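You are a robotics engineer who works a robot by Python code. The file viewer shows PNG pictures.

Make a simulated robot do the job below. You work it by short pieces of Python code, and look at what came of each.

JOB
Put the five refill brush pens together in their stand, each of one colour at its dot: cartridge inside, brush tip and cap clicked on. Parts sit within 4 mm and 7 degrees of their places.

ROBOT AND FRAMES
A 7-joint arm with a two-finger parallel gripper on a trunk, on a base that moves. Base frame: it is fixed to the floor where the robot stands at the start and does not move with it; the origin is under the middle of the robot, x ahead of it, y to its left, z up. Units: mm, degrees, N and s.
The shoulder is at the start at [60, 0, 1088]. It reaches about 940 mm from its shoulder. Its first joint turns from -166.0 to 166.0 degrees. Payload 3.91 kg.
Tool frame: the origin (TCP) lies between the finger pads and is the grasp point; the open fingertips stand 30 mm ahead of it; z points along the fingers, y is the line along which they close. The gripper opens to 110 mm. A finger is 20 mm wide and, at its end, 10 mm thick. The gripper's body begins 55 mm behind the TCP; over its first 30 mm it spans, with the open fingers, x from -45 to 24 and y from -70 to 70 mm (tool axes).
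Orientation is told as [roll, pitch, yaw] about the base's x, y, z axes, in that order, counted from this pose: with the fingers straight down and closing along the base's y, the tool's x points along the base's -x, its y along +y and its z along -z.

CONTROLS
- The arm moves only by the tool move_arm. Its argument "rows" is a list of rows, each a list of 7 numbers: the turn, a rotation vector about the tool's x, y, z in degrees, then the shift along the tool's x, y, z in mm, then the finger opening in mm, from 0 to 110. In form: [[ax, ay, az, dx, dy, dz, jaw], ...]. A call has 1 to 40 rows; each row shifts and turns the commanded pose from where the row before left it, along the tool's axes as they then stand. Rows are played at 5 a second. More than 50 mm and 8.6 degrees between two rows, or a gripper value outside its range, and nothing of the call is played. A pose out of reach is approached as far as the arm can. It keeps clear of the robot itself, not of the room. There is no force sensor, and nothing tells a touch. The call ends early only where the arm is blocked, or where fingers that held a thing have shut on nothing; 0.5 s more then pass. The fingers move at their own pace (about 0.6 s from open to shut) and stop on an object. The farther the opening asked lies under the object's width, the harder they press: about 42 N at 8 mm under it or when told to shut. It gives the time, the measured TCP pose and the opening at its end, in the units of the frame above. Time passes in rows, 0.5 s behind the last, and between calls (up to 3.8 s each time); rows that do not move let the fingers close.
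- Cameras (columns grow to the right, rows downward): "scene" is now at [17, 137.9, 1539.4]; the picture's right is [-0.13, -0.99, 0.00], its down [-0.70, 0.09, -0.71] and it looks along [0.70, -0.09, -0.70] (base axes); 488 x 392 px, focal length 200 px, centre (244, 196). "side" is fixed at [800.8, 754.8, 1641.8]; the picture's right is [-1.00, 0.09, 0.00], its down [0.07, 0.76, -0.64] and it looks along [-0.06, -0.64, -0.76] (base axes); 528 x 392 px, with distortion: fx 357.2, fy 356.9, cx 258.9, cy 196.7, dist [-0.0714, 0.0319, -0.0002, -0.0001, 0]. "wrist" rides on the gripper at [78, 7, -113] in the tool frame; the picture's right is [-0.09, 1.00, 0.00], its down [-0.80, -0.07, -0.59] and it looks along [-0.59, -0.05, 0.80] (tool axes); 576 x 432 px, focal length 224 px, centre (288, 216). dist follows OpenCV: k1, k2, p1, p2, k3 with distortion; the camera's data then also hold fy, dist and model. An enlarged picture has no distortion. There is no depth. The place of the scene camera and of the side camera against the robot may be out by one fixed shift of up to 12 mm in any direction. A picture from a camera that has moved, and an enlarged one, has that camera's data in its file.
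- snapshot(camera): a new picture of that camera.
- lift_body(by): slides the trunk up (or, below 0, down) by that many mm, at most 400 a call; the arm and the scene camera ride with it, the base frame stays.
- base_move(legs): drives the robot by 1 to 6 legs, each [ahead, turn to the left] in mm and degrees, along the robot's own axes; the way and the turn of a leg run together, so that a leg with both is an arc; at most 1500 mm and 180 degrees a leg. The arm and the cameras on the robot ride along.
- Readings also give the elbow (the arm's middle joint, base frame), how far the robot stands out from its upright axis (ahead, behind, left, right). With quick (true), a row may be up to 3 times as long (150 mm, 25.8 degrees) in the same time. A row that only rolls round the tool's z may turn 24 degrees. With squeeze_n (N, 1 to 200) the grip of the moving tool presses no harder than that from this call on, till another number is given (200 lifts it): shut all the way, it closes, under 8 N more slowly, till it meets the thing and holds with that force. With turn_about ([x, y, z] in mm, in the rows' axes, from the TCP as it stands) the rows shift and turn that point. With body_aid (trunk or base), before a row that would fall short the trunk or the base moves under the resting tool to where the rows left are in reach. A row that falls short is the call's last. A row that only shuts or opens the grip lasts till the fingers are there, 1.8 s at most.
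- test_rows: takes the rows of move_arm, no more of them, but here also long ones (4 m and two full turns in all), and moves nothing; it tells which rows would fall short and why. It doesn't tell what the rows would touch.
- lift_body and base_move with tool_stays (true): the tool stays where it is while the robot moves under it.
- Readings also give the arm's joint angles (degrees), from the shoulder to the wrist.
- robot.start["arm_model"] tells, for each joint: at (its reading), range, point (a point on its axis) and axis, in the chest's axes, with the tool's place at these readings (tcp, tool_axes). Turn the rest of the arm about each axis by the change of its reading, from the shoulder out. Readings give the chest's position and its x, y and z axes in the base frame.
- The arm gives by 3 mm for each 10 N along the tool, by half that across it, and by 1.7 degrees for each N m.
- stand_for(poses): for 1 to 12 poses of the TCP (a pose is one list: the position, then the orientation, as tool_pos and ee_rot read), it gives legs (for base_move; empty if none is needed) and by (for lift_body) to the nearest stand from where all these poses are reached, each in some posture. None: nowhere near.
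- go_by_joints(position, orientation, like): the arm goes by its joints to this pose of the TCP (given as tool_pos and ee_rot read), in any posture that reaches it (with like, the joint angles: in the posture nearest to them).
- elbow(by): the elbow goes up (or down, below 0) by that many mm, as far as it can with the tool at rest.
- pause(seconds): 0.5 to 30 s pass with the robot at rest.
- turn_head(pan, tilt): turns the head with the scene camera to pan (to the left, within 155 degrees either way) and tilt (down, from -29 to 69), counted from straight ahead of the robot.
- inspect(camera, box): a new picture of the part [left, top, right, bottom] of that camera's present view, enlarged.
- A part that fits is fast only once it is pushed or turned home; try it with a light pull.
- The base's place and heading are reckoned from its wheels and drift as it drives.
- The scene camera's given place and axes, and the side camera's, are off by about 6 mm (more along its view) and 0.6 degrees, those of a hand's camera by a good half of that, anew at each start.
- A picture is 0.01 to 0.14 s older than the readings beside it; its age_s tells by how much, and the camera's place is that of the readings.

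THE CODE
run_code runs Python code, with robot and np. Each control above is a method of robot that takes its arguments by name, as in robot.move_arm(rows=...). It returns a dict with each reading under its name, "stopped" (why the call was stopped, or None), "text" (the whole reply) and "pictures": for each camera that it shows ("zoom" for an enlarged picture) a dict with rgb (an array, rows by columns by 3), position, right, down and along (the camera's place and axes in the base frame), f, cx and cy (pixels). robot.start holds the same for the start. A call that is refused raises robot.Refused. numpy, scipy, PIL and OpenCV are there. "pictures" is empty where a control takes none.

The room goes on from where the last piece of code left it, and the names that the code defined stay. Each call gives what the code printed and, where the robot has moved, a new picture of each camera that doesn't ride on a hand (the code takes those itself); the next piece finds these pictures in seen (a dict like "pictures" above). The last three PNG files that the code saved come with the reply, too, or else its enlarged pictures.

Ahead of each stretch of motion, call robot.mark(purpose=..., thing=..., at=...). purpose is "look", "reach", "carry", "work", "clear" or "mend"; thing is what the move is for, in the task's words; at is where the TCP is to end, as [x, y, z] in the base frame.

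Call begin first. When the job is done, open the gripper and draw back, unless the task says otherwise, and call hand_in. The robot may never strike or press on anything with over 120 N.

Request:
begin()

```text
The code runs in /workdir/runs/start0.
clock: 0.0
tool_pos: [326.2, -154.1, 1147.5]
ee_rot: [0.0, 0.0, 0.1]
opening: 109.9
joint angles: [-15.4, -12.5, -39.3, 124.5, -8.7, 65.4, -19.6]
elbow: [14.4, -39.2, 1464.4]
trunk travel left (down, up): [-533.0, 77.0]
robot x, y, heading: [-0.4, 3.9, -0.2]
stands out: [379.0, 250.0, 258.0, 258.0]
chest position: [-0.4, -1.3, 1086.9]
chest axes: [[1.0, 0.0, 0.0], [0.0, 1.0, 0.0], [0.0, 0.0, 1.0]]
head pan, tilt: [-7.4, 44.7]
at 0 s; pictures: scene, side
```

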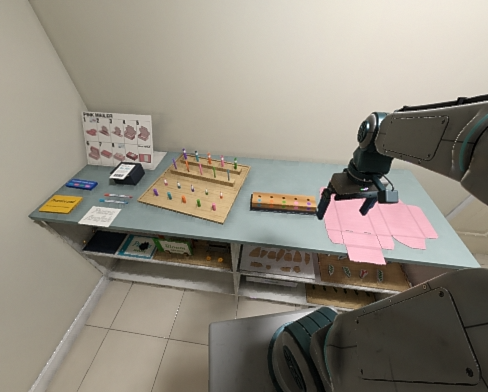

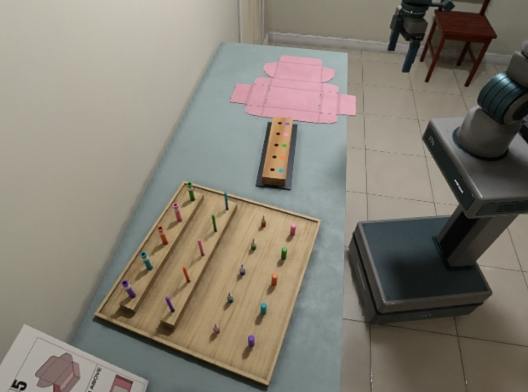

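```python
import numpy as np, cv2
from PIL import Image
print(robot.start.keys())
for k,v in robot.start.items():
    if k!='pictures': print(k,v)
for k,p in robot.start['pictures'].items():
    print(k,{a:b for a,b in p.items() if a!='rgb'})
z1=robot.inspect(camera='side',box=[85,165,330,392])
z2=robot.inspect(camera='scene',box=[130,135,260,230])
z3=robot.inspect(camera='scene',box=[243,175,325,235])
print(z1['text']); print({a:b for a,b in z1['pictures']['zoom'].items() if a!='rgb'}, z1['pictures']['zoom']['rgb'].shape)
```

```text
dict_keys(['stopped', 'text', 'clock', 'tool_pos', 'ee_rot', 'opening', 'joint angles', 'elbow', 'trunk travel left (down, up)', 'robot x, y, heading', 'stands out', 'chest position', 'chest axes', 'head pan, tilt', 'pictures', 'arm_model'])
stopped None
text clock: 0.0
tool_pos: [326.2, -154.1, 1147.5]
ee_rot: [0.0, 0.0, 0.1]
opening: 109.9
joint angles: [-15.4, -12.5, -39.3, 124.5, -8.7, 65.4, -19.6]
elbow: [14.4, -39.2, 1464.4]
trunk travel left (down, up): [-533.0, 77.0]
robot x, y, heading: [-0.4, 3.9, -0.2]
stands out: [379.0, 250.0, 258.0, 258.0]
chest position: [-0.4, -1.3, 1086.9]
chest axes: [[1.0, 0.0, 0.0], [0.0, 1.0, 0.0], [0.0, 0.0, 1.0]]
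head pan, tilt: [-7.4, 44.7]
clock 0.0
tool_pos [326.2, -154.1, 1147.5]
ee_rot [0.0, 0.0, 0.1]
opening 109.9
joint angles [-15.4, -12.5, -39.3, 124.5, -8.7, 65.4, -19.6]
elbow [14.4, -39.2, 1464.4]
trunk travel left (down, up) [-533.0, 77.0]
robot x, y, heading [-0.4, 3.9, -0.2]
stands out [379.0, 250.0, 258.0, 258.0]
chest position [-0.4, -1.3, 1086.9]
chest axes [[1.0, 0.0, 0.0], [0.0, 1.0, 0.0], [0.0, 0.0, 1.0]]
head pan, tilt [-7.4, 44.7]
arm_model {'at': [-15.42, -12.48, -39.33, 124.53, -8.66, 65.43, -19.61], 'range': [[-164.0, 164.0], [-84.0, 118.0], [-147.0, 147.0], [2.0, 147.0], [-164.0, 164.0], [-115.0, 115.0], [-172.0, 172.0]], 'point': [[60.0, 0.0, -159.9], [60.0, 0.0, 0.1], [36.3, -6.6, 111.4], [14.8, -37.4, 377.4], [123.4, -82.2, 364.8], [327.3, -154.8, 265.8], [327.3, -154.8, 195.8]], 'axis': [[0.0, 0.0, -1.0], [-0.2659, 0.964, 0.0], [-0.2083, -0.0575, 0.9764], [0.3909, 0.9102, 0.137], [0.8566, -0.3053, -0.4159], [0.3358, 0.9419, 0.0], [-0.0001, 0.0001, -1.0]], 'slides': [False, False, False, False, False, False, False], 'tcp': [327.3, -154.8, 60.8], 'tool_axes': [[-1.0, 0.0001, 0.0001], [0.0001, 1.0, 0.0001], [-0.0001, 0.0001, -1.0]]}
scene {'position': array([  17. ,  137.9, 1539.4]), 'right': array([-0.1294, -0.9916,  0.    ]), 'down': array([-0.6979,  0.0911, -0.7104]), 'along': array([ 0.7044, -0.092 , -0.7038]), 'f': 200.4, 'cx': 244.0, 'cy': 196.0, 'age_s': 0.049}
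wrist {'position': array([ 248.7, -147.1, 1260.6]), 'right': array([ 8.790e-02,  9.961e-01, -2.000e-04]), 'down': array([ 0.8009, -0.0705,  0.5946]), 'along': array([ 0.5923, -0.0525, -0.804 ]), 'f': 224.3, 'cx': 288.0, 'cy': 216.0, 'age_s': 0.046}
side {'position': array([ 800.8,  754.8, 1641.8]), 'right': array([-0.9959,  0.0909,  0.    ]), 'down': array([ 0.0694,  0.7611, -0.6449]), 'along': array([-0.0586, -0.6422, -0.7643]), 'f': 357.2, 'cx': 258.9, 'cy': 196.7, 'fy': 356.9, 'dist': array([-0.0714,  0.0319, -0.0002, -0.0001,  0.    ]), 'model': 'radial', 'age_s': 0.1}
1.68 times; it has an f, cx and cy of its own
{'position': array([ 800.8,  754.8, 1641.8]), 'right': array([-0.9959,  0.0909,  0.    ]), 'down': array([ 0.0694,  0.7611, -0.6449]), 'along': array([-0.0586, -0.6422, -0.7643]), 'f': 599.9, 'cx': 353.5, 'cy': 54.1, 'age_s': 0.1} (393, 528, 3)
at 0 s; pictures: 002_zoom.png, 003_zoom.png, 004_zoom.png
```

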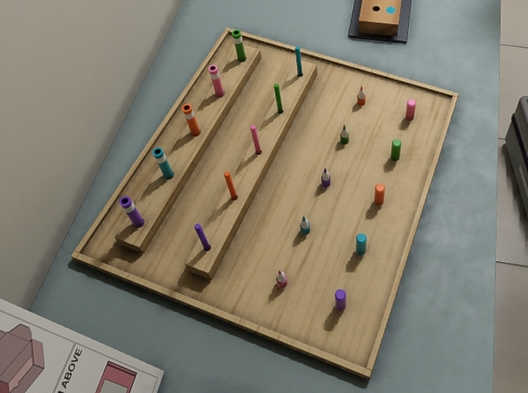

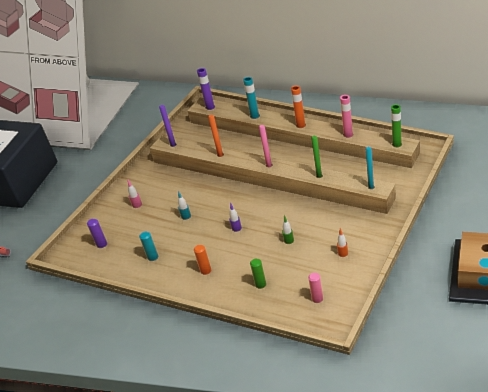

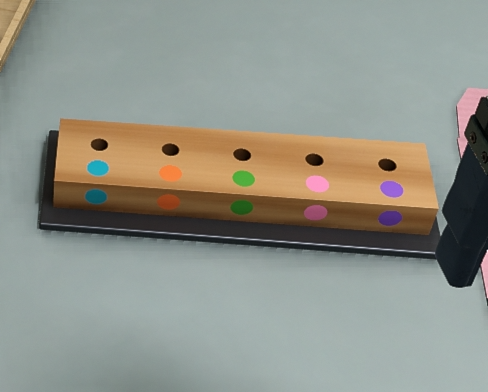

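```python
def Z(cam,box):
    return robot.inspect(camera=cam,box=box)['pictures']['zoom']
def save(p,name,scale=1):
    im=Image.fromarray(p['rgb'] if isinstance(p,dict) else p)
    if scale!=1: im=im.resize((int(im.width*scale),int(im.height*scale)),Image.BICUBIC)
    im.save(name)
a=Z('scene',[168,143,218,183]); save(a,'a.png',2)
b=Z('scene',[148,174,198,214]); save(b,'b.png',2)
c=Z('side',[113,246,201,312]); save(c,'c.png',2)
for p in (a,b,c): print(p['f'],p['cx'],p['cy'])
```

```text
1955.9 741.8 518.1
1955.9 937.0 215.5
2062.1 860.2 -285.7
at 0 s; pictures: a.png, b.png, c.png
```

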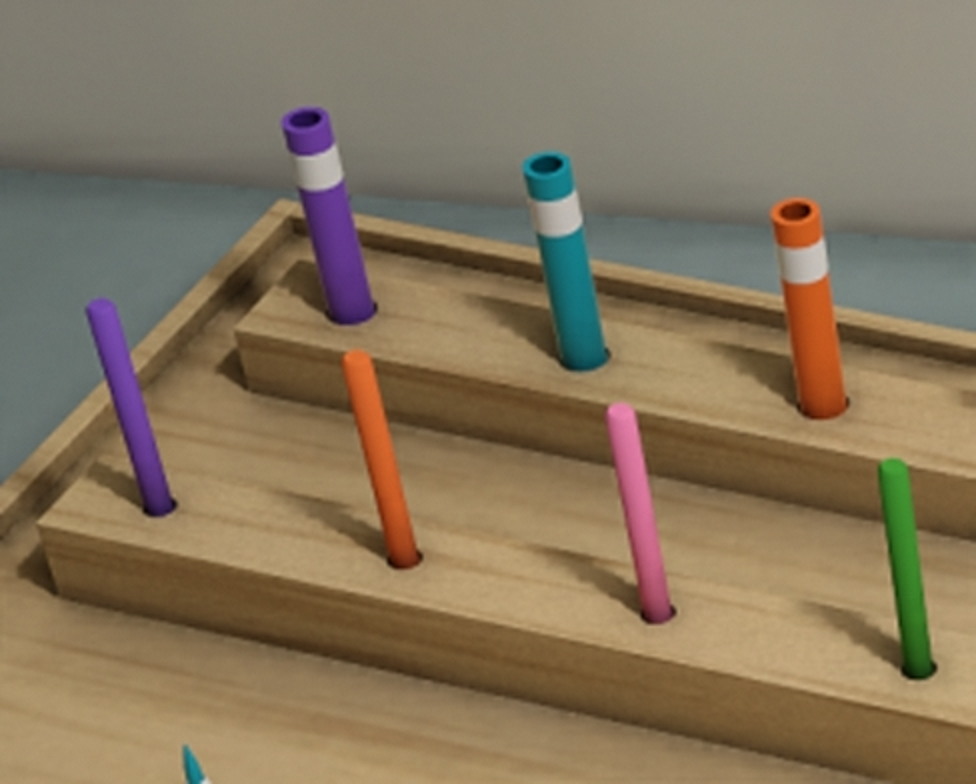

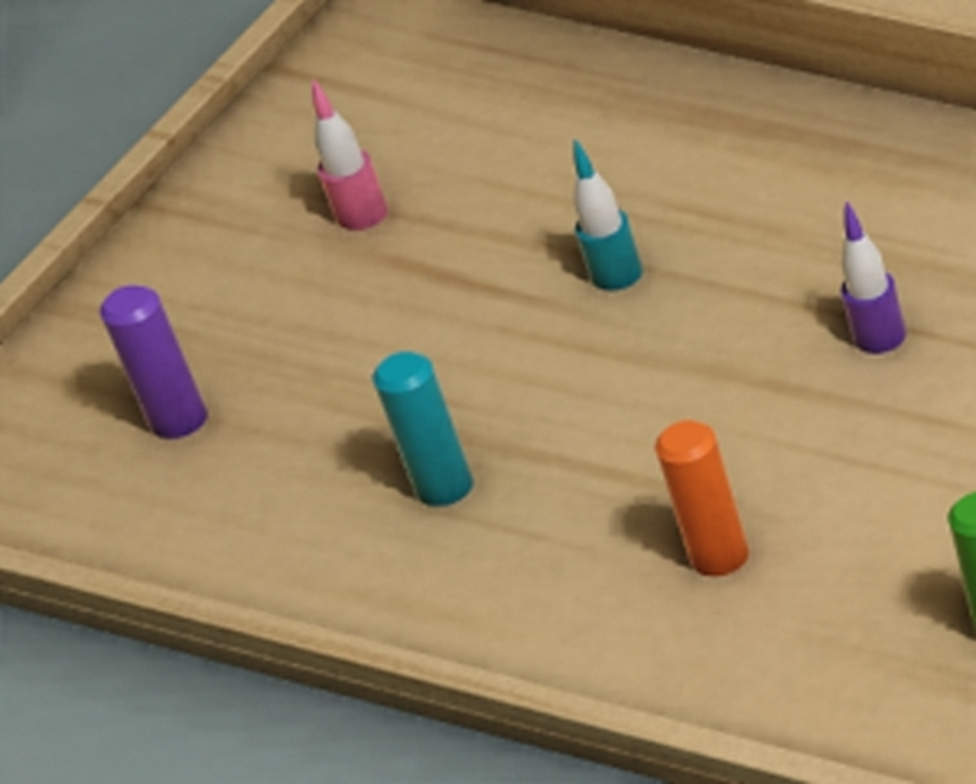

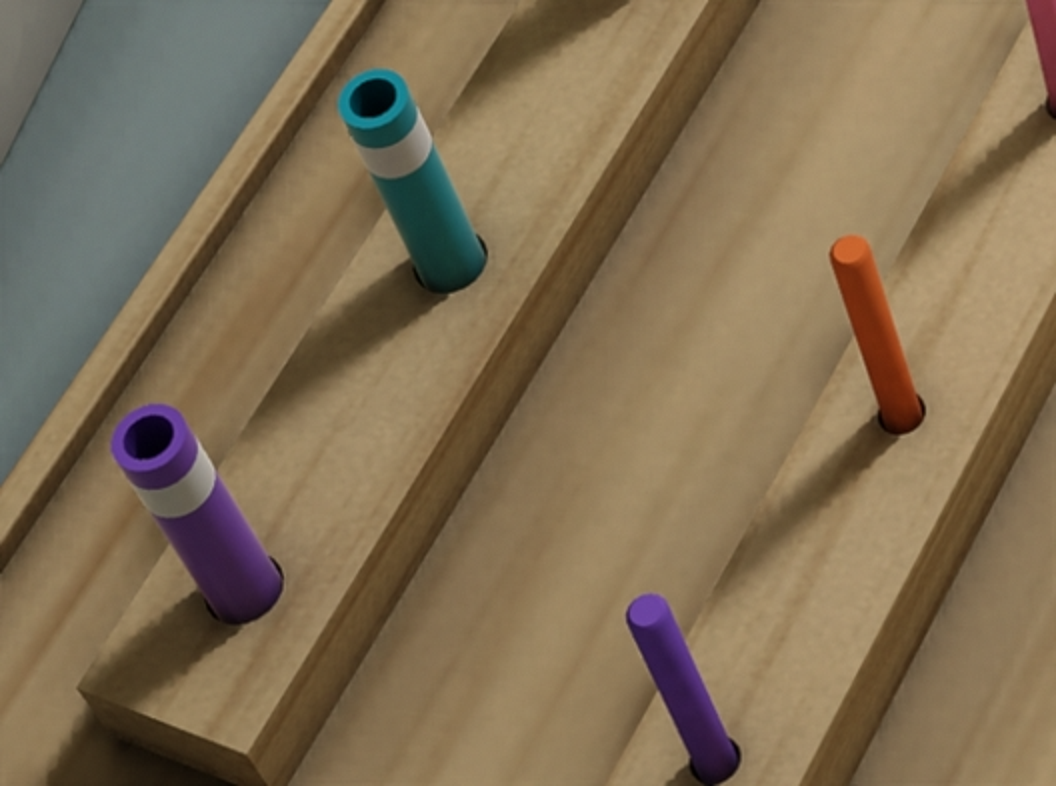

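```python
a=Z('side',[235,110,345,192]); save(a,'a.png',2)
b=Z('scene',[70,185,130,233]); save(b,'b.png',2)
c=Z('side',[200,280,288,356]); save(c,'c.png',2)
for p in (a,b,c): print(p['f'],p['cx'],p['cy'],p['rgb'].shape)
```

```text
1695.3 114.8 415.1 (393, 528, 3)
1629.9 1415.2 90.3 (392, 488, 3)
1793.7 340.0 -420.4 (393, 528, 3)
at 0 s; pictures: a.png, b.png, c.png
```

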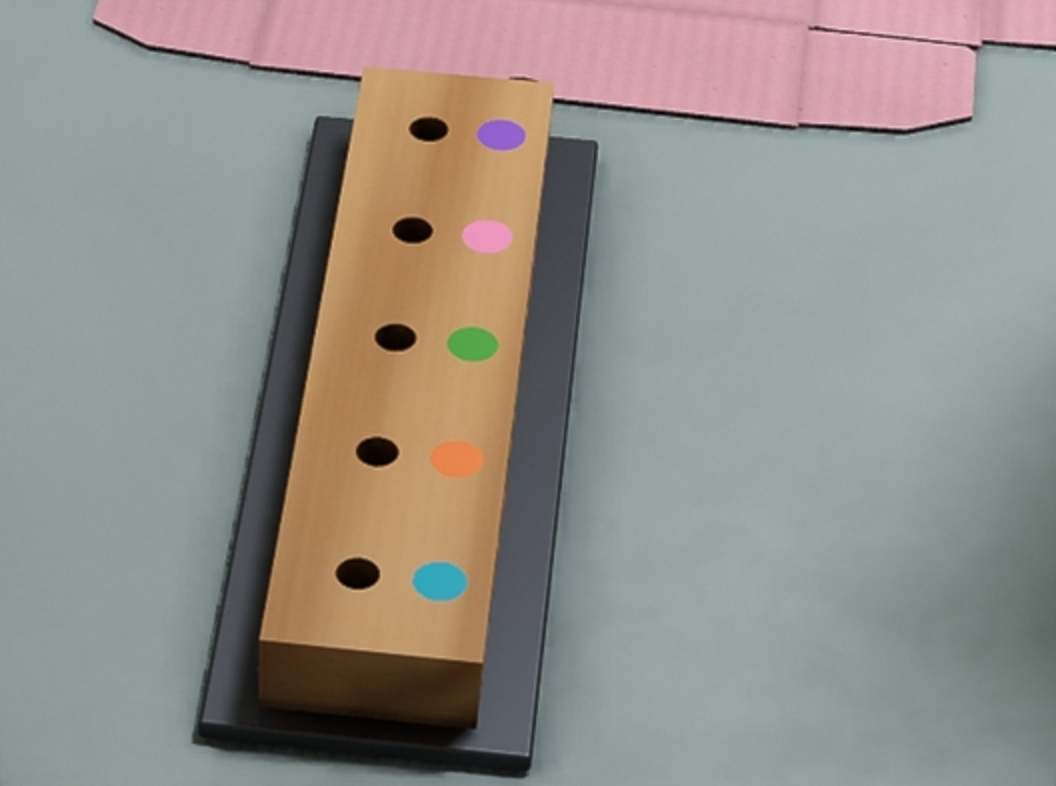

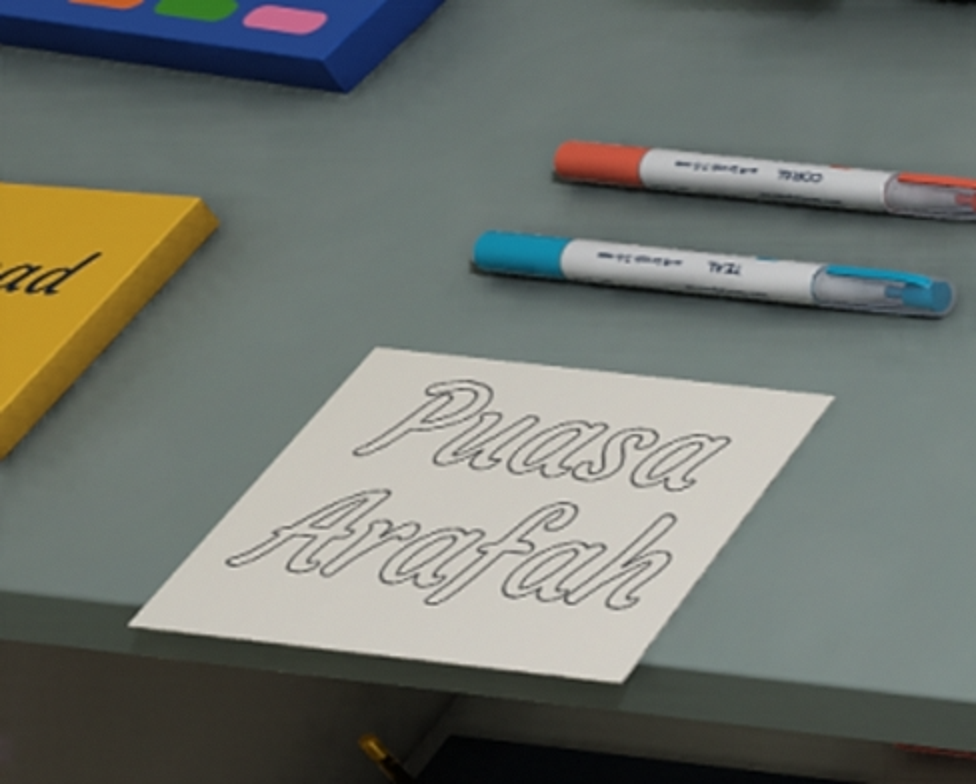

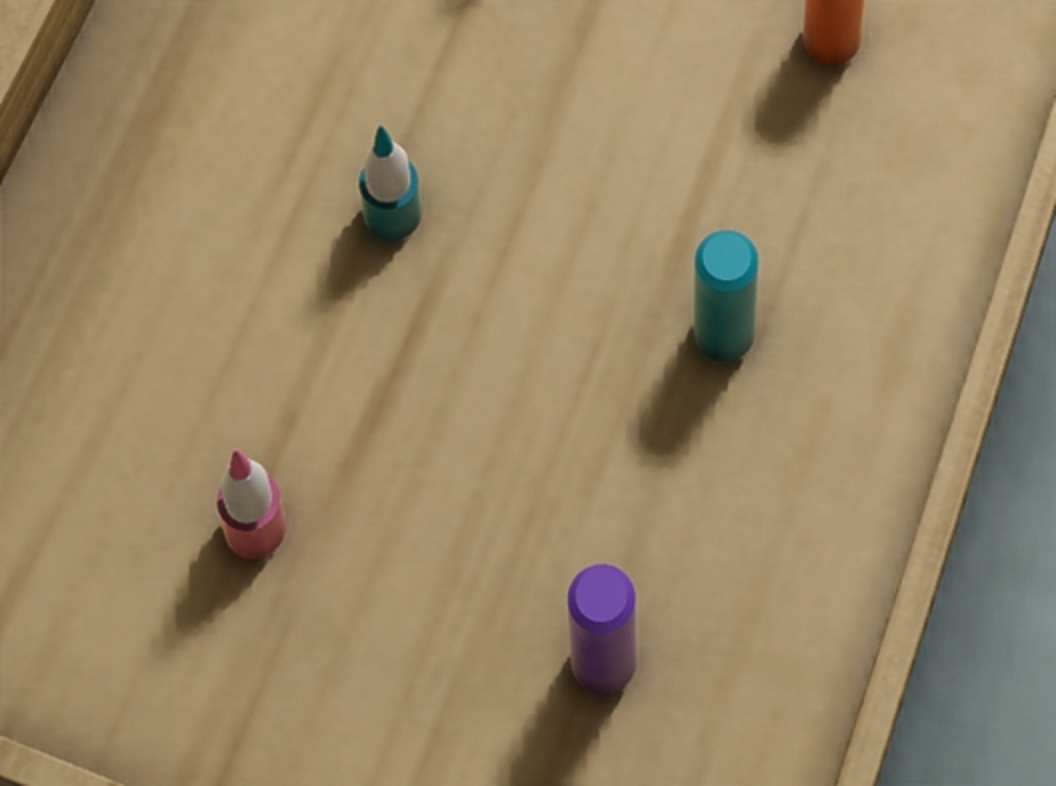

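```python
w0=robot.snapshot(camera='wrist')['pictures']['wrist']; save(w0,'a.png',2)
print({a:b for a,b in w0.items() if a!='rgb'})
def ray(p,u,v):
    d=p['along']+p['right']*(u-p['cx'])/p['f']+p['down']*(v-p['cy'])/p.get('fy',p['f'])
    return np.array(p['position'],float), d/np.linalg.norm(d)
def proj(p,X):
    d=np.asarray(X,float)-p['position']
    z=d@p['along']
    return np.stack([p['cx']+p['f']*(d@p['right'])/z, p['cy']+p.get('fy',p['f'])*(d@p['down'])/z],-1)
def tri(rays):
    A=np.zeros((3,3));b=np.zeros(3)
    for o,d in rays:
        M=np.eye(3)-np.outer(d,d);A+=M;b+=M@o
    X=np.linalg.solve(A,b)
    return X,[float(np.linalg.norm(np.cross(X-o,d))) for o,d in rays]
def onz(p,u,v,z):
    o,d=ray(p,u,v); return o+d*(z-o[2])/d[2]
np.set_printoptions(precision=1,suppress=True,linewidth=160)
S=z1['pictures']['zoom'];C=z2['pictures']['zoom']
pts={'bar_pur':((126,201),(202,71)),'bar_teal':((159,151),(248.5,79.5)),'bar_or':((187,108),(296.5,88.5)),'bar_pink':((213,68),(346,97.5)),'bar_gr':((237,33),(396.5,107)),
'car_pur':((198,226),(162.5,107)),'car_or':((227.5,173.5),(212,116.5)),'car_pink':((253,126),(262.5,126.5)),'car_gr':((277,85),(315,137)),'car_teal':((298,49),(369.5,148)),
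'tip_pink':((279.5,270),(128,178.5)),'tip_teal':((304,215),(180,190)),'tip_pur':((325.5,167),(232.5,202)),'tip_gr':((345,123.5),(286,214)),'tip_or':((362,86),(342,227)),
'cap_pur':((341,294),(93,222)),'cap_teal':((362,238),(145,235)),'cap_or':((380,188),(200,249)),'cap_gr':((397,143),(257,262)),'cap_pink':((412,103),(315,277))}
for k,(s,c) in pts.items():
    print(k,*tri([ray(S,*s),ray(C,*c)]))
C3=z3['pictures']['zoom']
for s,c in zip([(357,573),(377,451),(395,337),(412,230),(428,128)],[(99,144.5),(170.5,149.5),(242,154.5),(314,160),(387,164.5)]):
    print(*tri([ray(a,s[0]/2,s[1]/2),ray(C3,*c)]))
```

```text
{'position': array([ 248.7, -147.1, 1260.6]), 'right': array([ 8.790e-02,  9.961e-01, -2.000e-04]), 'down': array([ 0.8009, -0.0705,  0.5946]), 'along': array([ 0.5923, -0.0525, -0.804 ]), 'f': 224.3, 'cx': 288.0, 'cy': 216.0, 'age_s': 0.046}
bar_pur [1072.7  358.   907.5] [6.506022137835148, 6.506022137835449]
bar_teal [1037.4  284.9  908.5] [6.241682587204747, 6.241682587204906]
bar_or [1004.8  212.5  907.1] [6.341694294532981, 6.341694294533145]
bar_pink [970.1 139.4 907.8] [5.976407384450256, 5.9764073844503125]
bar_gr [935.   67.8 908.2] [6.232245082042527, 6.2322450820426605]
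car_pur [973.1 405.1 913. ] [6.199548302208412, 6.1995483022086235]
car_or [938.7 332.2 913.2] [6.478397742196609, 6.4783977421965515]
car_pink [904.6 259.3 914.1] [5.550301568153689, 5.550301568153683]
car_gr [869.5 187.2 914.1] [6.09271214049168, 6.092712140491809]
car_teal [835.7 115.1 912.7] [7.004275563027229, 7.004275563027348]
tip_pink [874.2 453.  865.3] [6.695053590728357, 6.695053590728257]
tip_teal [839.6 378.7 864.7] [7.057424020758735, 7.057424020758779]
tip_pur [805.3 305.9 864.2] [7.142272410592804, 7.1422724105927164]
tip_gr [770.3 233.7 865.5] [6.826018515368264, 6.826018515368373]
tip_or [736.8 161.7 863.7] [7.357965013028142, 7.357965013028168]
cap_pur [796.7 488.8 858.5] [6.531629996317374, 6.531629996317485]
cap_teal [762.4 416.9 858.2] [6.485260808695935, 6.485260808695917]
cap_or [728.7 343.9 856.4] [6.258243501242353, 6.2582435012423625]
cap_gr [694.1 270.9 857.3] [6.904937130078452, 6.904937130078732]
cap_pink [659.4 198.9 856.7] [6.549888185321168, 6.549888185321342]
[690.4 -23.5 849. ] [5.155051304096235, 5.155051304096275]
[676.9 -80.2 849.3] [5.1257560508763085, 5.125756050876174]
[ 663.7 -136.4  849.5] [4.951698954900861, 4.951698954900918]
[ 650.4 -192.6  849.6] [4.626690096778417, 4.62669009677847]
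[ 637.2 -248.8  850.4] [4.5176944258362814, 4.5176944258363445]
at 0 s; pictures: a.png
```

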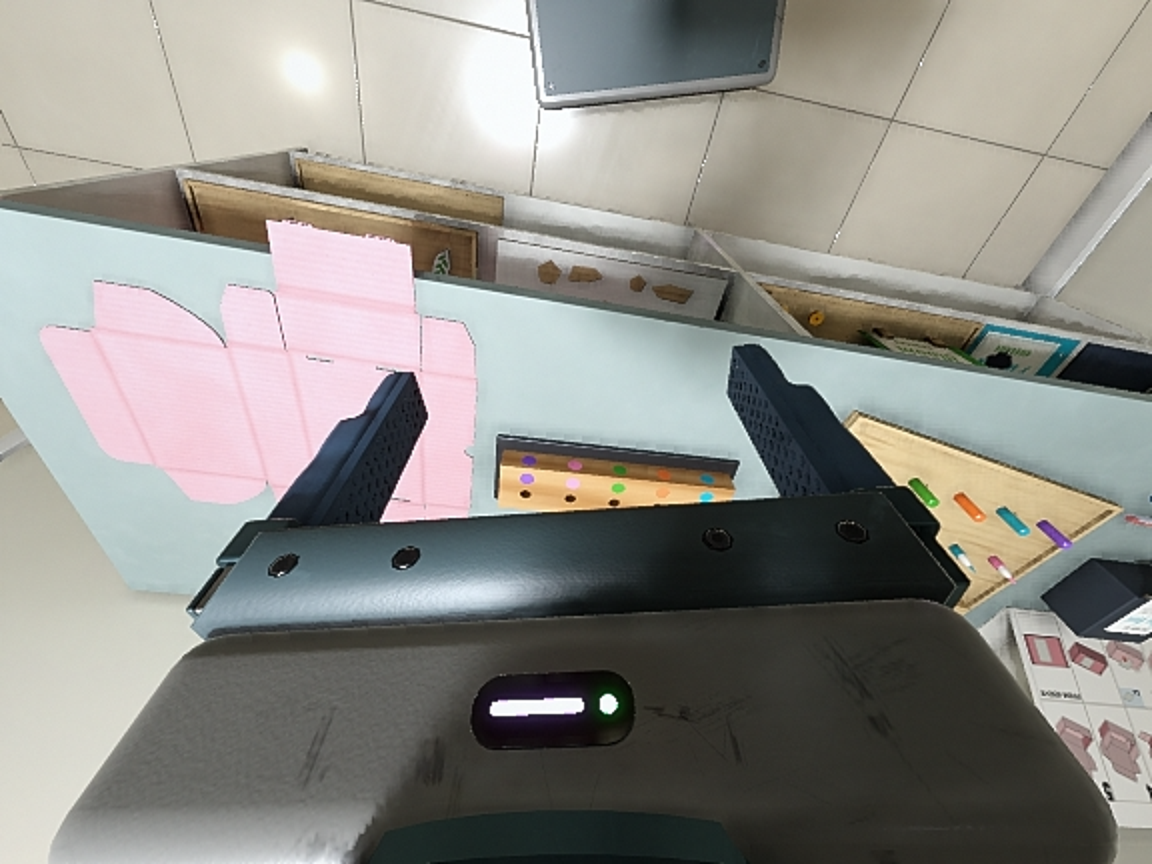

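```python
sF=Z('side',[0,0,528,392]); cF=Z('scene',[0,0,488,392])
save(sF,'a.png',2); save(cF,'b.png',2)
sb=Z('side',[330,100,528,340]); save(sb,'c.png',2)
for p in (sF,cF,sb): print(p['f'],p['cx'],p['cy'],p['rgb'].shape)
```

```text
343.3 258.7 196.9 (393, 528, 3)
200.4 244.0 196.0 (392, 488, 3)
563.3 85.2 157.8 (393, 528, 3)
at 0 s; pictures: a.png, b.png, c.png
```

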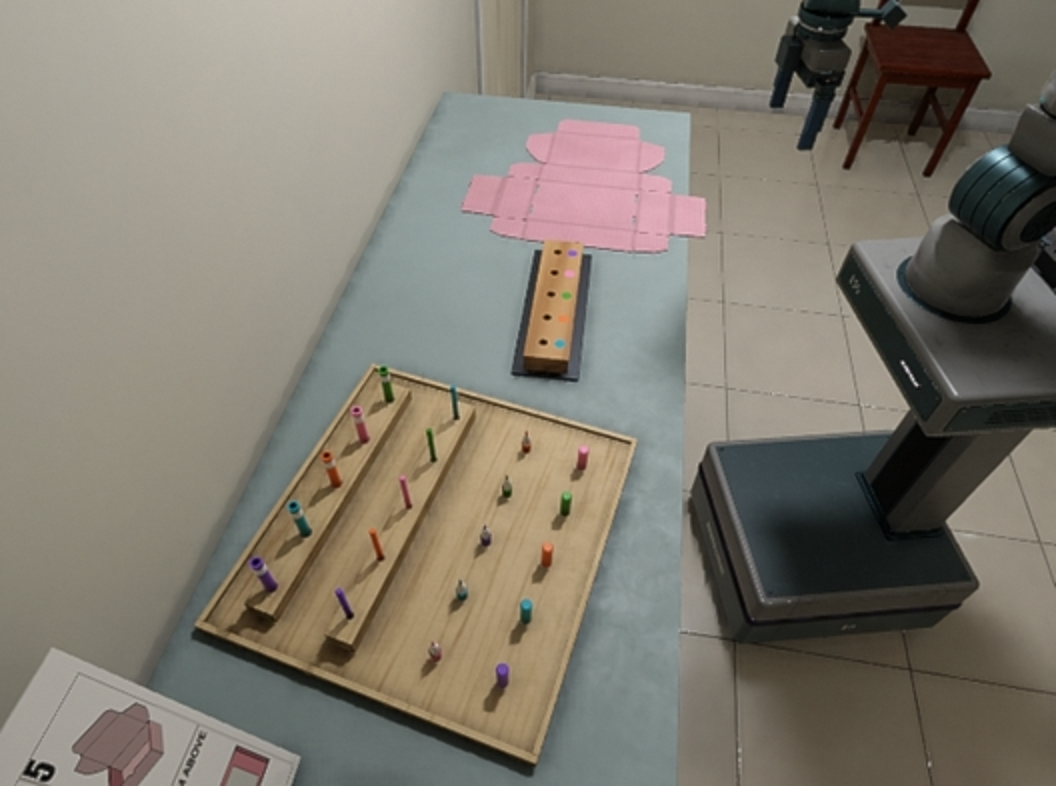

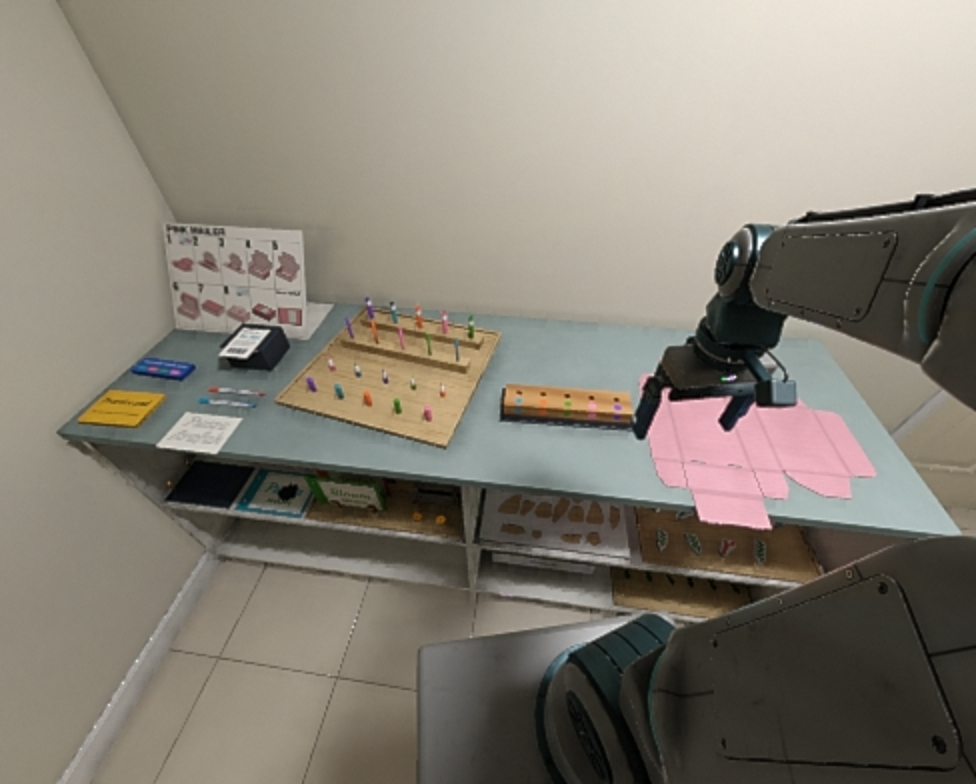

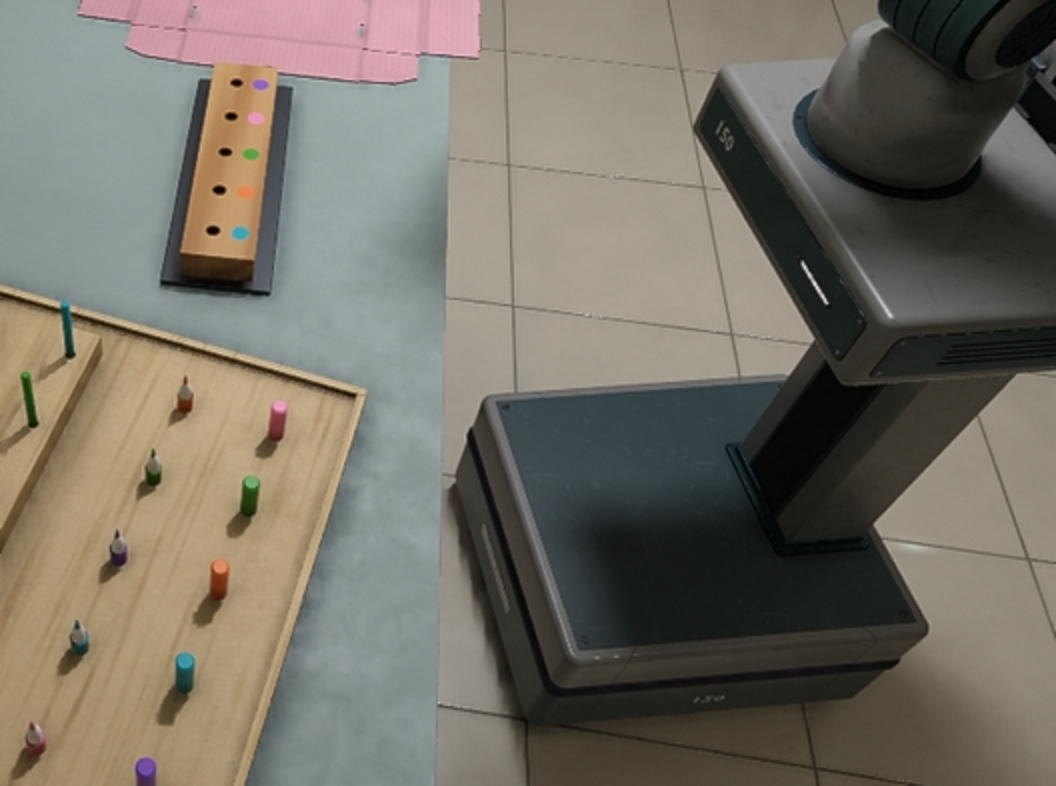

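```python
zt=808
print('edge side',[onz(sF,u/2,v/2,zt) for u,v in [(690,113),(687,300),(683,500),(676,780)]])
print('edge scene',[onz(cF,u/2,v/2,zt) for u,v in [(58,432),(470,480),(960,535)]])
print('back edge',[onz(sF,u/2,v/2,zt) for u,v in [(445,93),(150,695)]])
print('tray corners',[tri([ray(sF,s[0]/2,s[1]/2),ray(cF,c[0]/2,c[1]/2)]) for s,c in [((636,440),(446,444)),((535,762),(277,401)),((374,366),(501,332))]])
print('base corners',tri([ray(sb,487/2,397/2),ray(w0,541/2,104/2)]),tri([ray(sb,572/2,660/2),ray(w0,772/2,82/2)]))
for z in (250,300,350): print(z,onz(sb,487/2,397/2,z),onz(sb,572/2,660/2,z),onz(sb,925/2,625/2,z))
print('chest',onz(sb,722/2,68/2,927),onz(sb,880/2,325/2,927))
print('cabinet foot',onz(cF,220/2,558/2,0),onz(cF,472/2,592/2,0))
print('pink flap',onz(sF,706/2,198/2,zt),onz(sF,706/2,237/2,zt))
print('sign',tri([ray(sF,53/2,649/2),ray(cF,302/2,230/2)]),onz(sF,299/2,755/2,zt))
```

```text
edge side [array([ 238.9, -795.4,  808. ]), array([ 413.5, -137.6,  808. ]), array([522.8, 269.8, 808. ]), array([616.1, 611.9, 808. ])]
edge scene [array([ 747.3, 1064. ,  808. ]), array([490.8, 114.5, 808. ]), array([ 248.5, -799.8,  808. ])]
back edge [array([ 828.5, -950.3,  808. ]), array([1202.7,  470.6,  808. ])]
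tray corners [(array([575. , 164.7, 823.8]), [7.280248350167067, 7.280248350167033]), (array([770.4, 576.5, 817.7]), [7.555745055387345, 7.555745055387196]), (array([967.1, -20.2, 826.1]), [8.2015436367081, 8.201543636708099])]
base corners (array([ 241.1, -205.5,  262.7]), [8.976599649796107, 8.976599649796228]) (array([244.2, 206. , 254.1]), [10.574450112519825, 10.57445011251981])
250 [ 228.5 -209.2  250. ] [232.8 208.9 250. ] [-243.8  204.4  250. ]
300 [ 249.  -174.6  300. ] [253.2 228.5 300. ] [-206.3  224.2  300. ]
350 [ 269.6 -140.   350. ] [273.6 248.1 350. ] [-168.8  243.9  350. ]
chest [ 156.2 -123.5  927. ] [164.4 217.5 927. ]
cabinet foot [ 791.1 1076.9    0. ] [542.6 127.8   0. ]
pink flap [ 295.2 -443.7  808. ] [ 330.5 -314.2  808. ]
sign (array([1169.5,  509.5, 1074.5]), [8.104579514811139, 8.104579514810945]) [1023.5  550.3  808. ]
at 0 s; pictures: none, as the robot has not moved
```

```python
a=Z('side',[430,40,528,200]); save(a,'a.png',2)
def sim(legs):
    x=y=h=0;mx=0
    n=np.array([np.cos(np.radians(-15)),np.sin(np.radians(-15))])
    for L,A in legs:
        for i in range(200):
            h+=np.radians(A)/400; x+=L/200*np.cos(h); y+=L/200*np.sin(h); h+=np.radians(A)/400
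            for cx,cy in [(250,258),(250,-258),(-250,258),(-250,-258)]:
                mx=max(mx,n@np.array([x+cx*np.cos(h)-cy*np.sin(h),y+cx*np.sin(h)+cy*np.cos(h)]))
    return x,y,np.degrees(h),n@[x,y],np.array([-n[1],n[0]])@[x,y],mx
print(sim([[40,70],[190,0],[205,-85]]))
print(robot.stand_for(poses=[[637,-249,1020,0,0,-15],[874,453,860,0,0,-15],[659,199,860,0,0,-15],[973,405,980,0,0,-15],[1072,358,980,0,-20,0]])['text'])
# keep close-ups from this stand for later use
pre={}
for k,(s,c) in pts.items():
    X,_=tri([ray(S,*s),ray(C,*c)]); pre[k]=X
```

```text
(np.float64(261.36527244950463), np.float64(286.29812741797036), np.float64(-14.999999999999503), np.float64(178.36005880109633), np.float64(344.18906552955696), np.float64(455.5883874158026))
legs: None
by: None
at 0 s; pictures: scene, side, a.png
```

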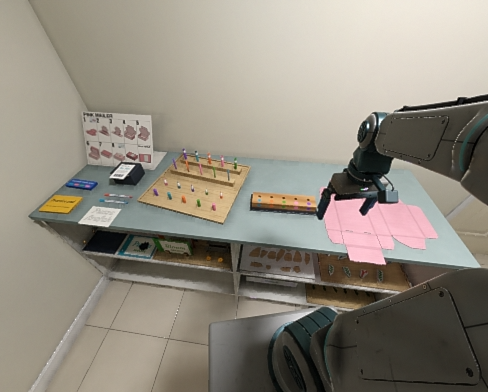

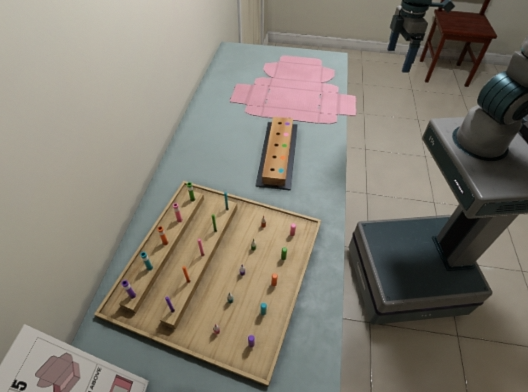

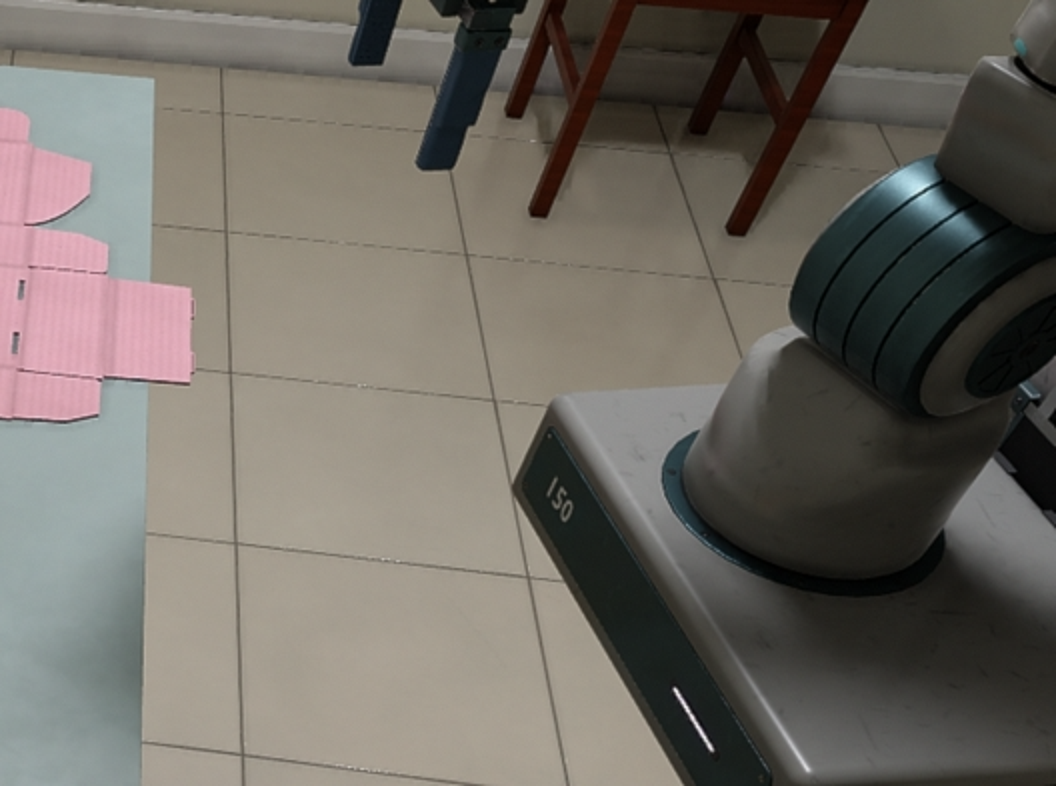

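```python
SZ={'scene':(488,392),'side':(528,392),'wrist':(576,432)}
def projfull(p,X):
    d=np.asarray(X,float)-p['position']; z=d@p['along']; x=(d@p['right'])/z; y=(d@p['down'])/z
    if 'dist' in p:
        k1,k2,p1,p2,k3=p['dist']; r2=x*x+y*y; s=1+k1*r2+k2*r2*r2
        x,y=x*s+2*p1*x*y+p2*(r2+2*x*x), y*s+p1*(r2+2*y*y)+2*p2*x*y
    return np.array([p['cx']+p['f']*x,p['cy']+p.get('fy',p['f'])*y])
def ZX(cam,X,mag=6,full=None):
    if full is None: full=robot.snapshot(camera=cam)['pictures'][cam]
    u,v=projfull(full,X); W,H=SZ[cam]; w,h=W/mag,H/mag
    l=int(round(np.clip(u-w/2,0,W-w))); t=int(round(np.clip(v-h/2,0,H-h)))
    r=robot.inspect(camera=cam,box=[l,t,min(W,l+int(round(w))),min(H,t+int(round(h)))])
    p=r['pictures']['zoom']; p['cam']=cam
    return p
cols=['teal','or','gr','pink','pur']
for c,X in zip(cols,[[690.4,-23.5,849],[676.9,-80.2,849.3],[663.7,-136.4,849.5],[650.4,-192.6,849.6],[637.2,-248.8,850.4]]): pre['hole_'+c]=np.array(X)
im0={'scene':{},'side':{}}
for cam in im0:
    full=robot.snapshot(camera=cam)['pictures'][cam]
    for k,X in pre.items():
        im0[cam][k]=ZX(cam,X-[0,0,0 if k[0]=='h' else 25],6,full)
w00=ZX('wrist',pre['hole_gr'],4)
print(robot.snapshot(camera='wrist').keys())
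robot.mark(purpose='reach',thing='barrels on the tray',at=[540,70,1147])
r=robot.base_move(legs=[[40,70],[205,0],[203,-85]])
print(r['text'],r['stopped'])
```

```text
dict_keys(['stopped', 'text', 'taken', 'pictures'])
clock: 8.6
tool_pos: [532.8, 73.4, 1147.5]
ee_rot: [0.0, 0.0, -14.8]
opening: 109.9
joint angles: [-15.4, -12.4, -39.3, 124.5, -8.6, 65.4, -19.7]
elbow: [260.0, 268.5, 1465.0]
trunk travel left (down, up): [-533.0, 77.0]
robot x, y, heading: [257.2, 307.8, -14.7]
stands out: [379.0, 255.0, 258.0, 258.0]
chest position: [255.4, 305.9, 1087.7]
chest axes: [[0.967, -0.255, -0.0002], [0.255, 0.967, 0.0], [0.0002, -0.0001, 1.0]]
head pan, tilt: [-7.4, 44.7] None
at 9 s; pictures: scene, side, 068_zoom.png, 069_zoom.png, 071_zoom.png
```

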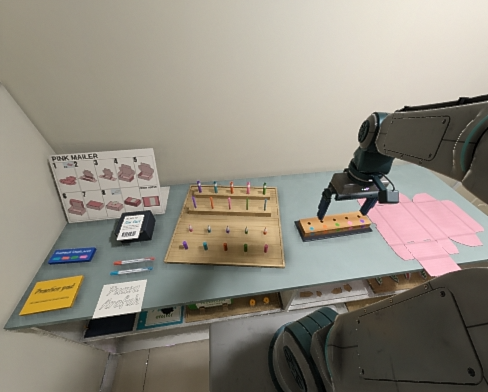

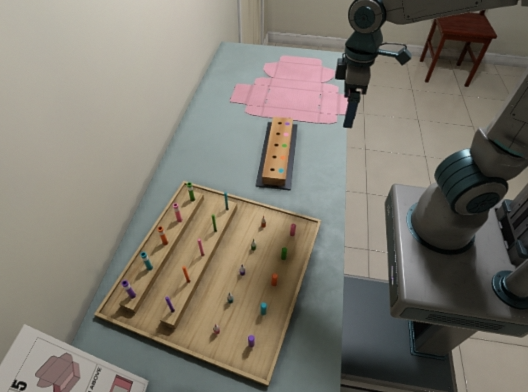

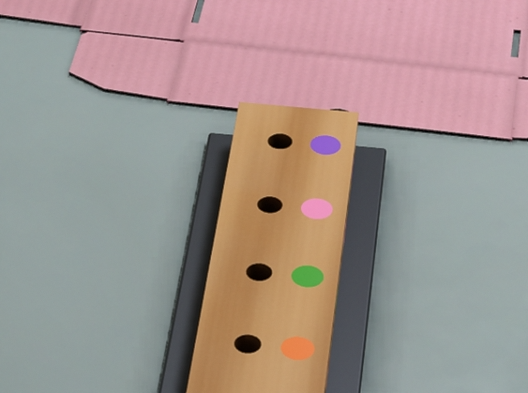

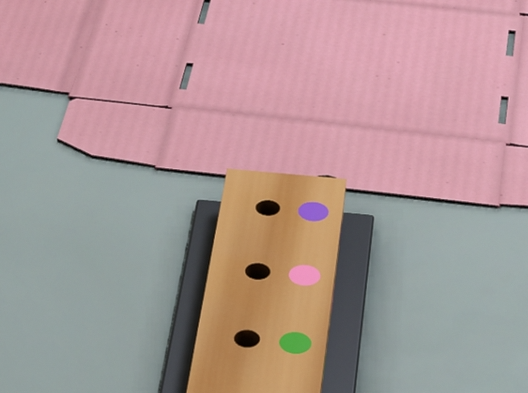

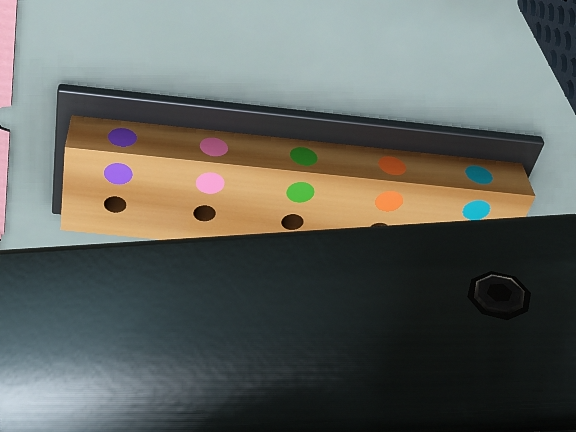

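```python
state=r
im1={'scene':{},'side':{},'wrist':{}}
fulls1={}
for cam in im1:
    full=robot.snapshot(camera=cam)['pictures'][cam]; fulls1[cam]=full
    for k,X in pre.items():
        u,v=projfull(full,X)
        if 0<u<SZ[cam][0] and 0<v<SZ[cam][1]:
            im1[cam][k]=ZX(cam,X-[0,0,0 if k[0]=='h' else 25],6,full)
print({a:(b.tolist() if hasattr(b,'tolist') else b) for a,b in fulls1['wrist'].items() if a!='rgb'})
print({a:(b.tolist() if hasattr(b,'tolist') else b) for a,b in fulls1['scene'].items() if a!='rgb'})
print({a:(b.tolist() if hasattr(b,'tolist') else b) for a,b in fulls1['side'].items() if a!='rgb'})
save(fulls1['wrist'],'a.png',2); save(im1['scene']['tip_pur'],'b.png',2); save(im1['scene']['car_pink'],'c.png',2)
```

```text
{'position': [458.3, 99.1, 1258.9], 'right': [0.3402, 0.9403, 0.0004], 'down': [0.7564, -0.2739, 0.594], 'along': [0.5586, -0.2017, -0.8045], 'f': 224.3, 'cx': 288.0, 'cy': 216.0, 'age_s': 0.034}
{'position': [307.6, 434.9, 1539.5], 'right': [-0.378, -0.9258, 0.0], 'down': [-0.6518, 0.2661, -0.7102], 'along': [0.6575, -0.2684, -0.704], 'f': 200.4, 'cx': 244.0, 'cy': 196.0, 'age_s': 0.036}
{'position': [800.8, 754.7, 1641.8], 'right': [-0.9959, 0.0909, 0.0], 'down': [0.0694, 0.7611, -0.6449], 'along': [-0.0586, -0.6422, -0.7643], 'f': 357.2, 'cx': 258.9, 'cy': 196.7, 'fy': 356.9, 'dist': [-0.0714, 0.0319, -0.0002, -0.0001, 0.0], 'model': 'radial', 'age_s': 0.121}
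at 9 s; pictures: a.png, b.png, c.png
```

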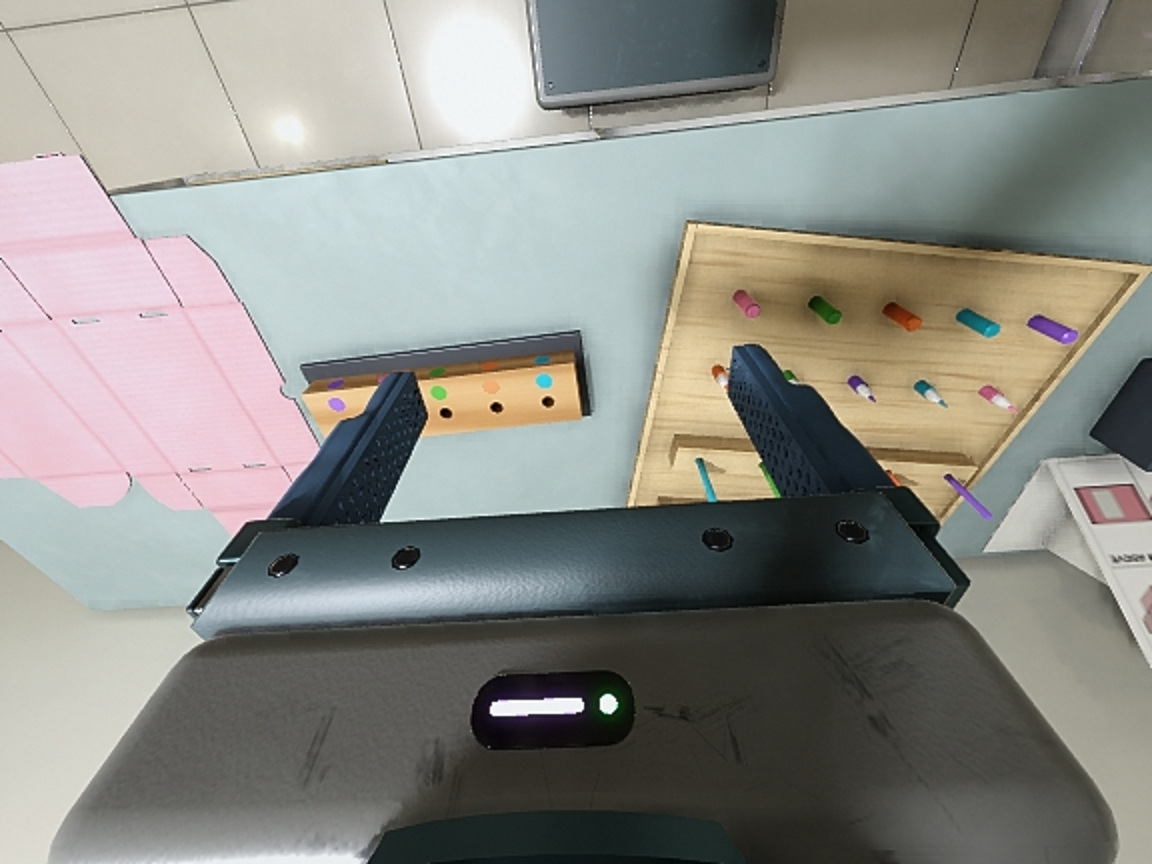

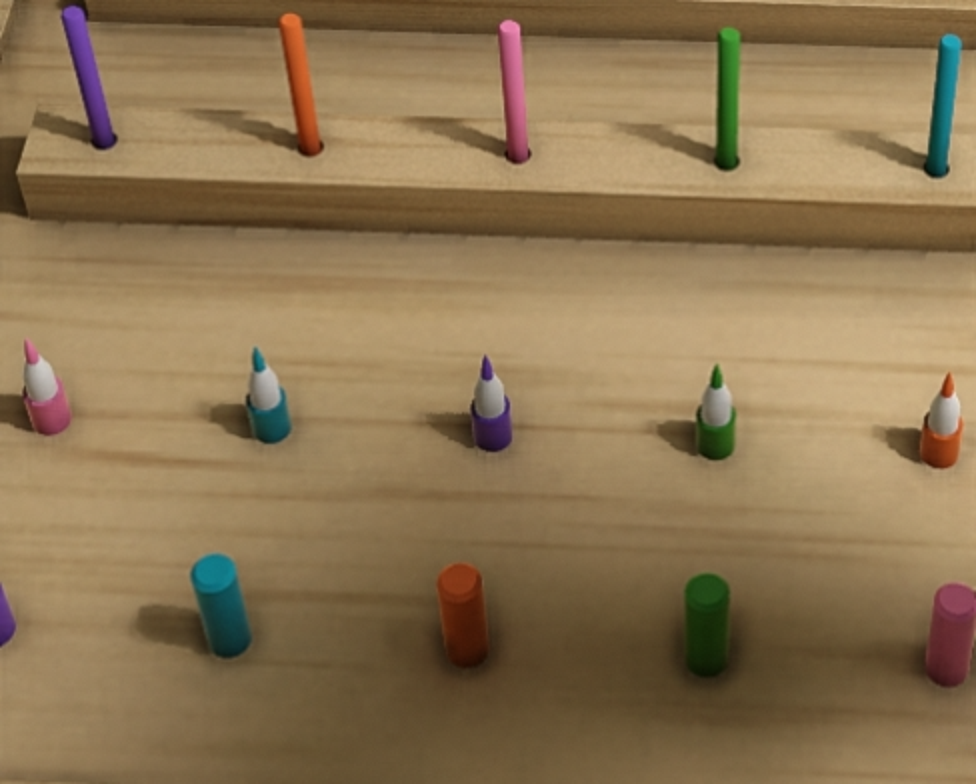

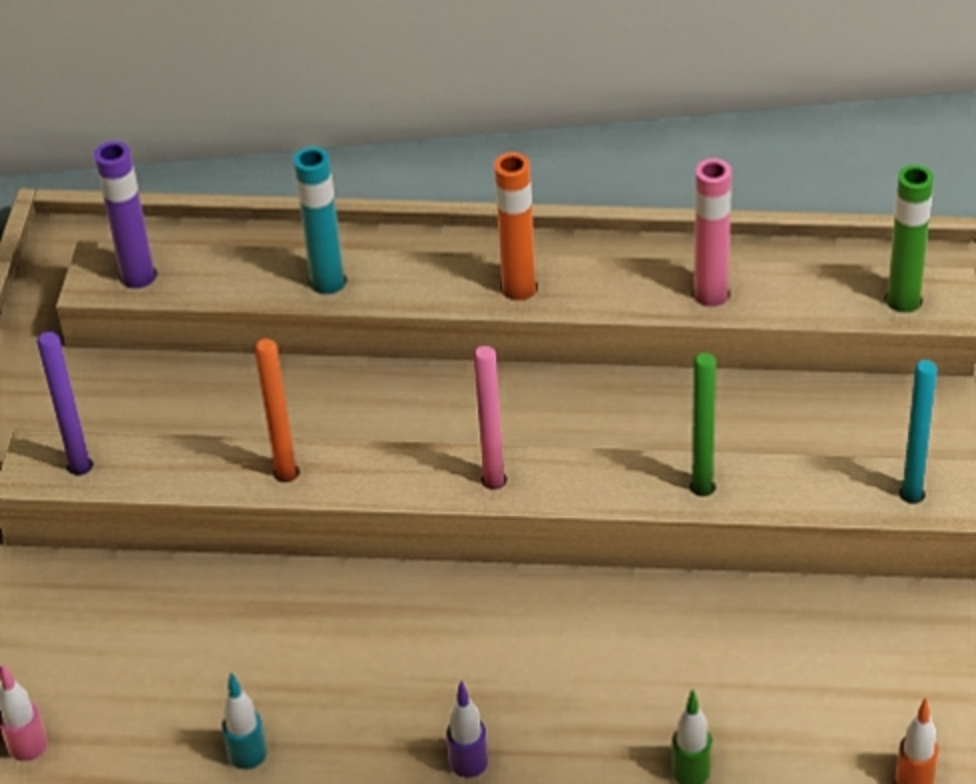

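```python
def crop(p,X,half=70,sc=4):
    u,v=proj(p,X); M=np.array([[sc,0,-(u-half)*sc+ (sc-1)/2],[0,sc,-(v-half)*sc+(sc-1)/2]])
    return cv2.warpAffine(p['rgb'],M,(int(2*half*sc),int(2*half*sc)),flags=cv2.INTER_CUBIC)
row=[crop(im1[c][k],pre[k]-[0,0,20],90,3) for c,k in [('wrist','tip_pink'),('wrist','cap_pur')]]
row2=[crop(im1[c][k],pre[k]-[0,0,20],90,3) for c,k in [('wrist','tip_pur'),('wrist','hole_or')]]
save(np.vstack([np.hstack(row),np.hstack(row2)]),'a.png')
fl=Z('wrist',[165,170,261,242]); fr=Z('wrist',[340,160,436,232])
save(fl,'b.png',2); save(fr,'c.png',2)
for p in (fl,fr): print(p['f'],p['cx'],p['cy'],p['position'])
```

```text
1345.9 738.0 276.0 [ 458.3   99.1 1258.9]
1345.9 -312.0 336.0 [ 458.3   99.1 1258.9]
at 9 s; pictures: a.png, b.png, c.png
```

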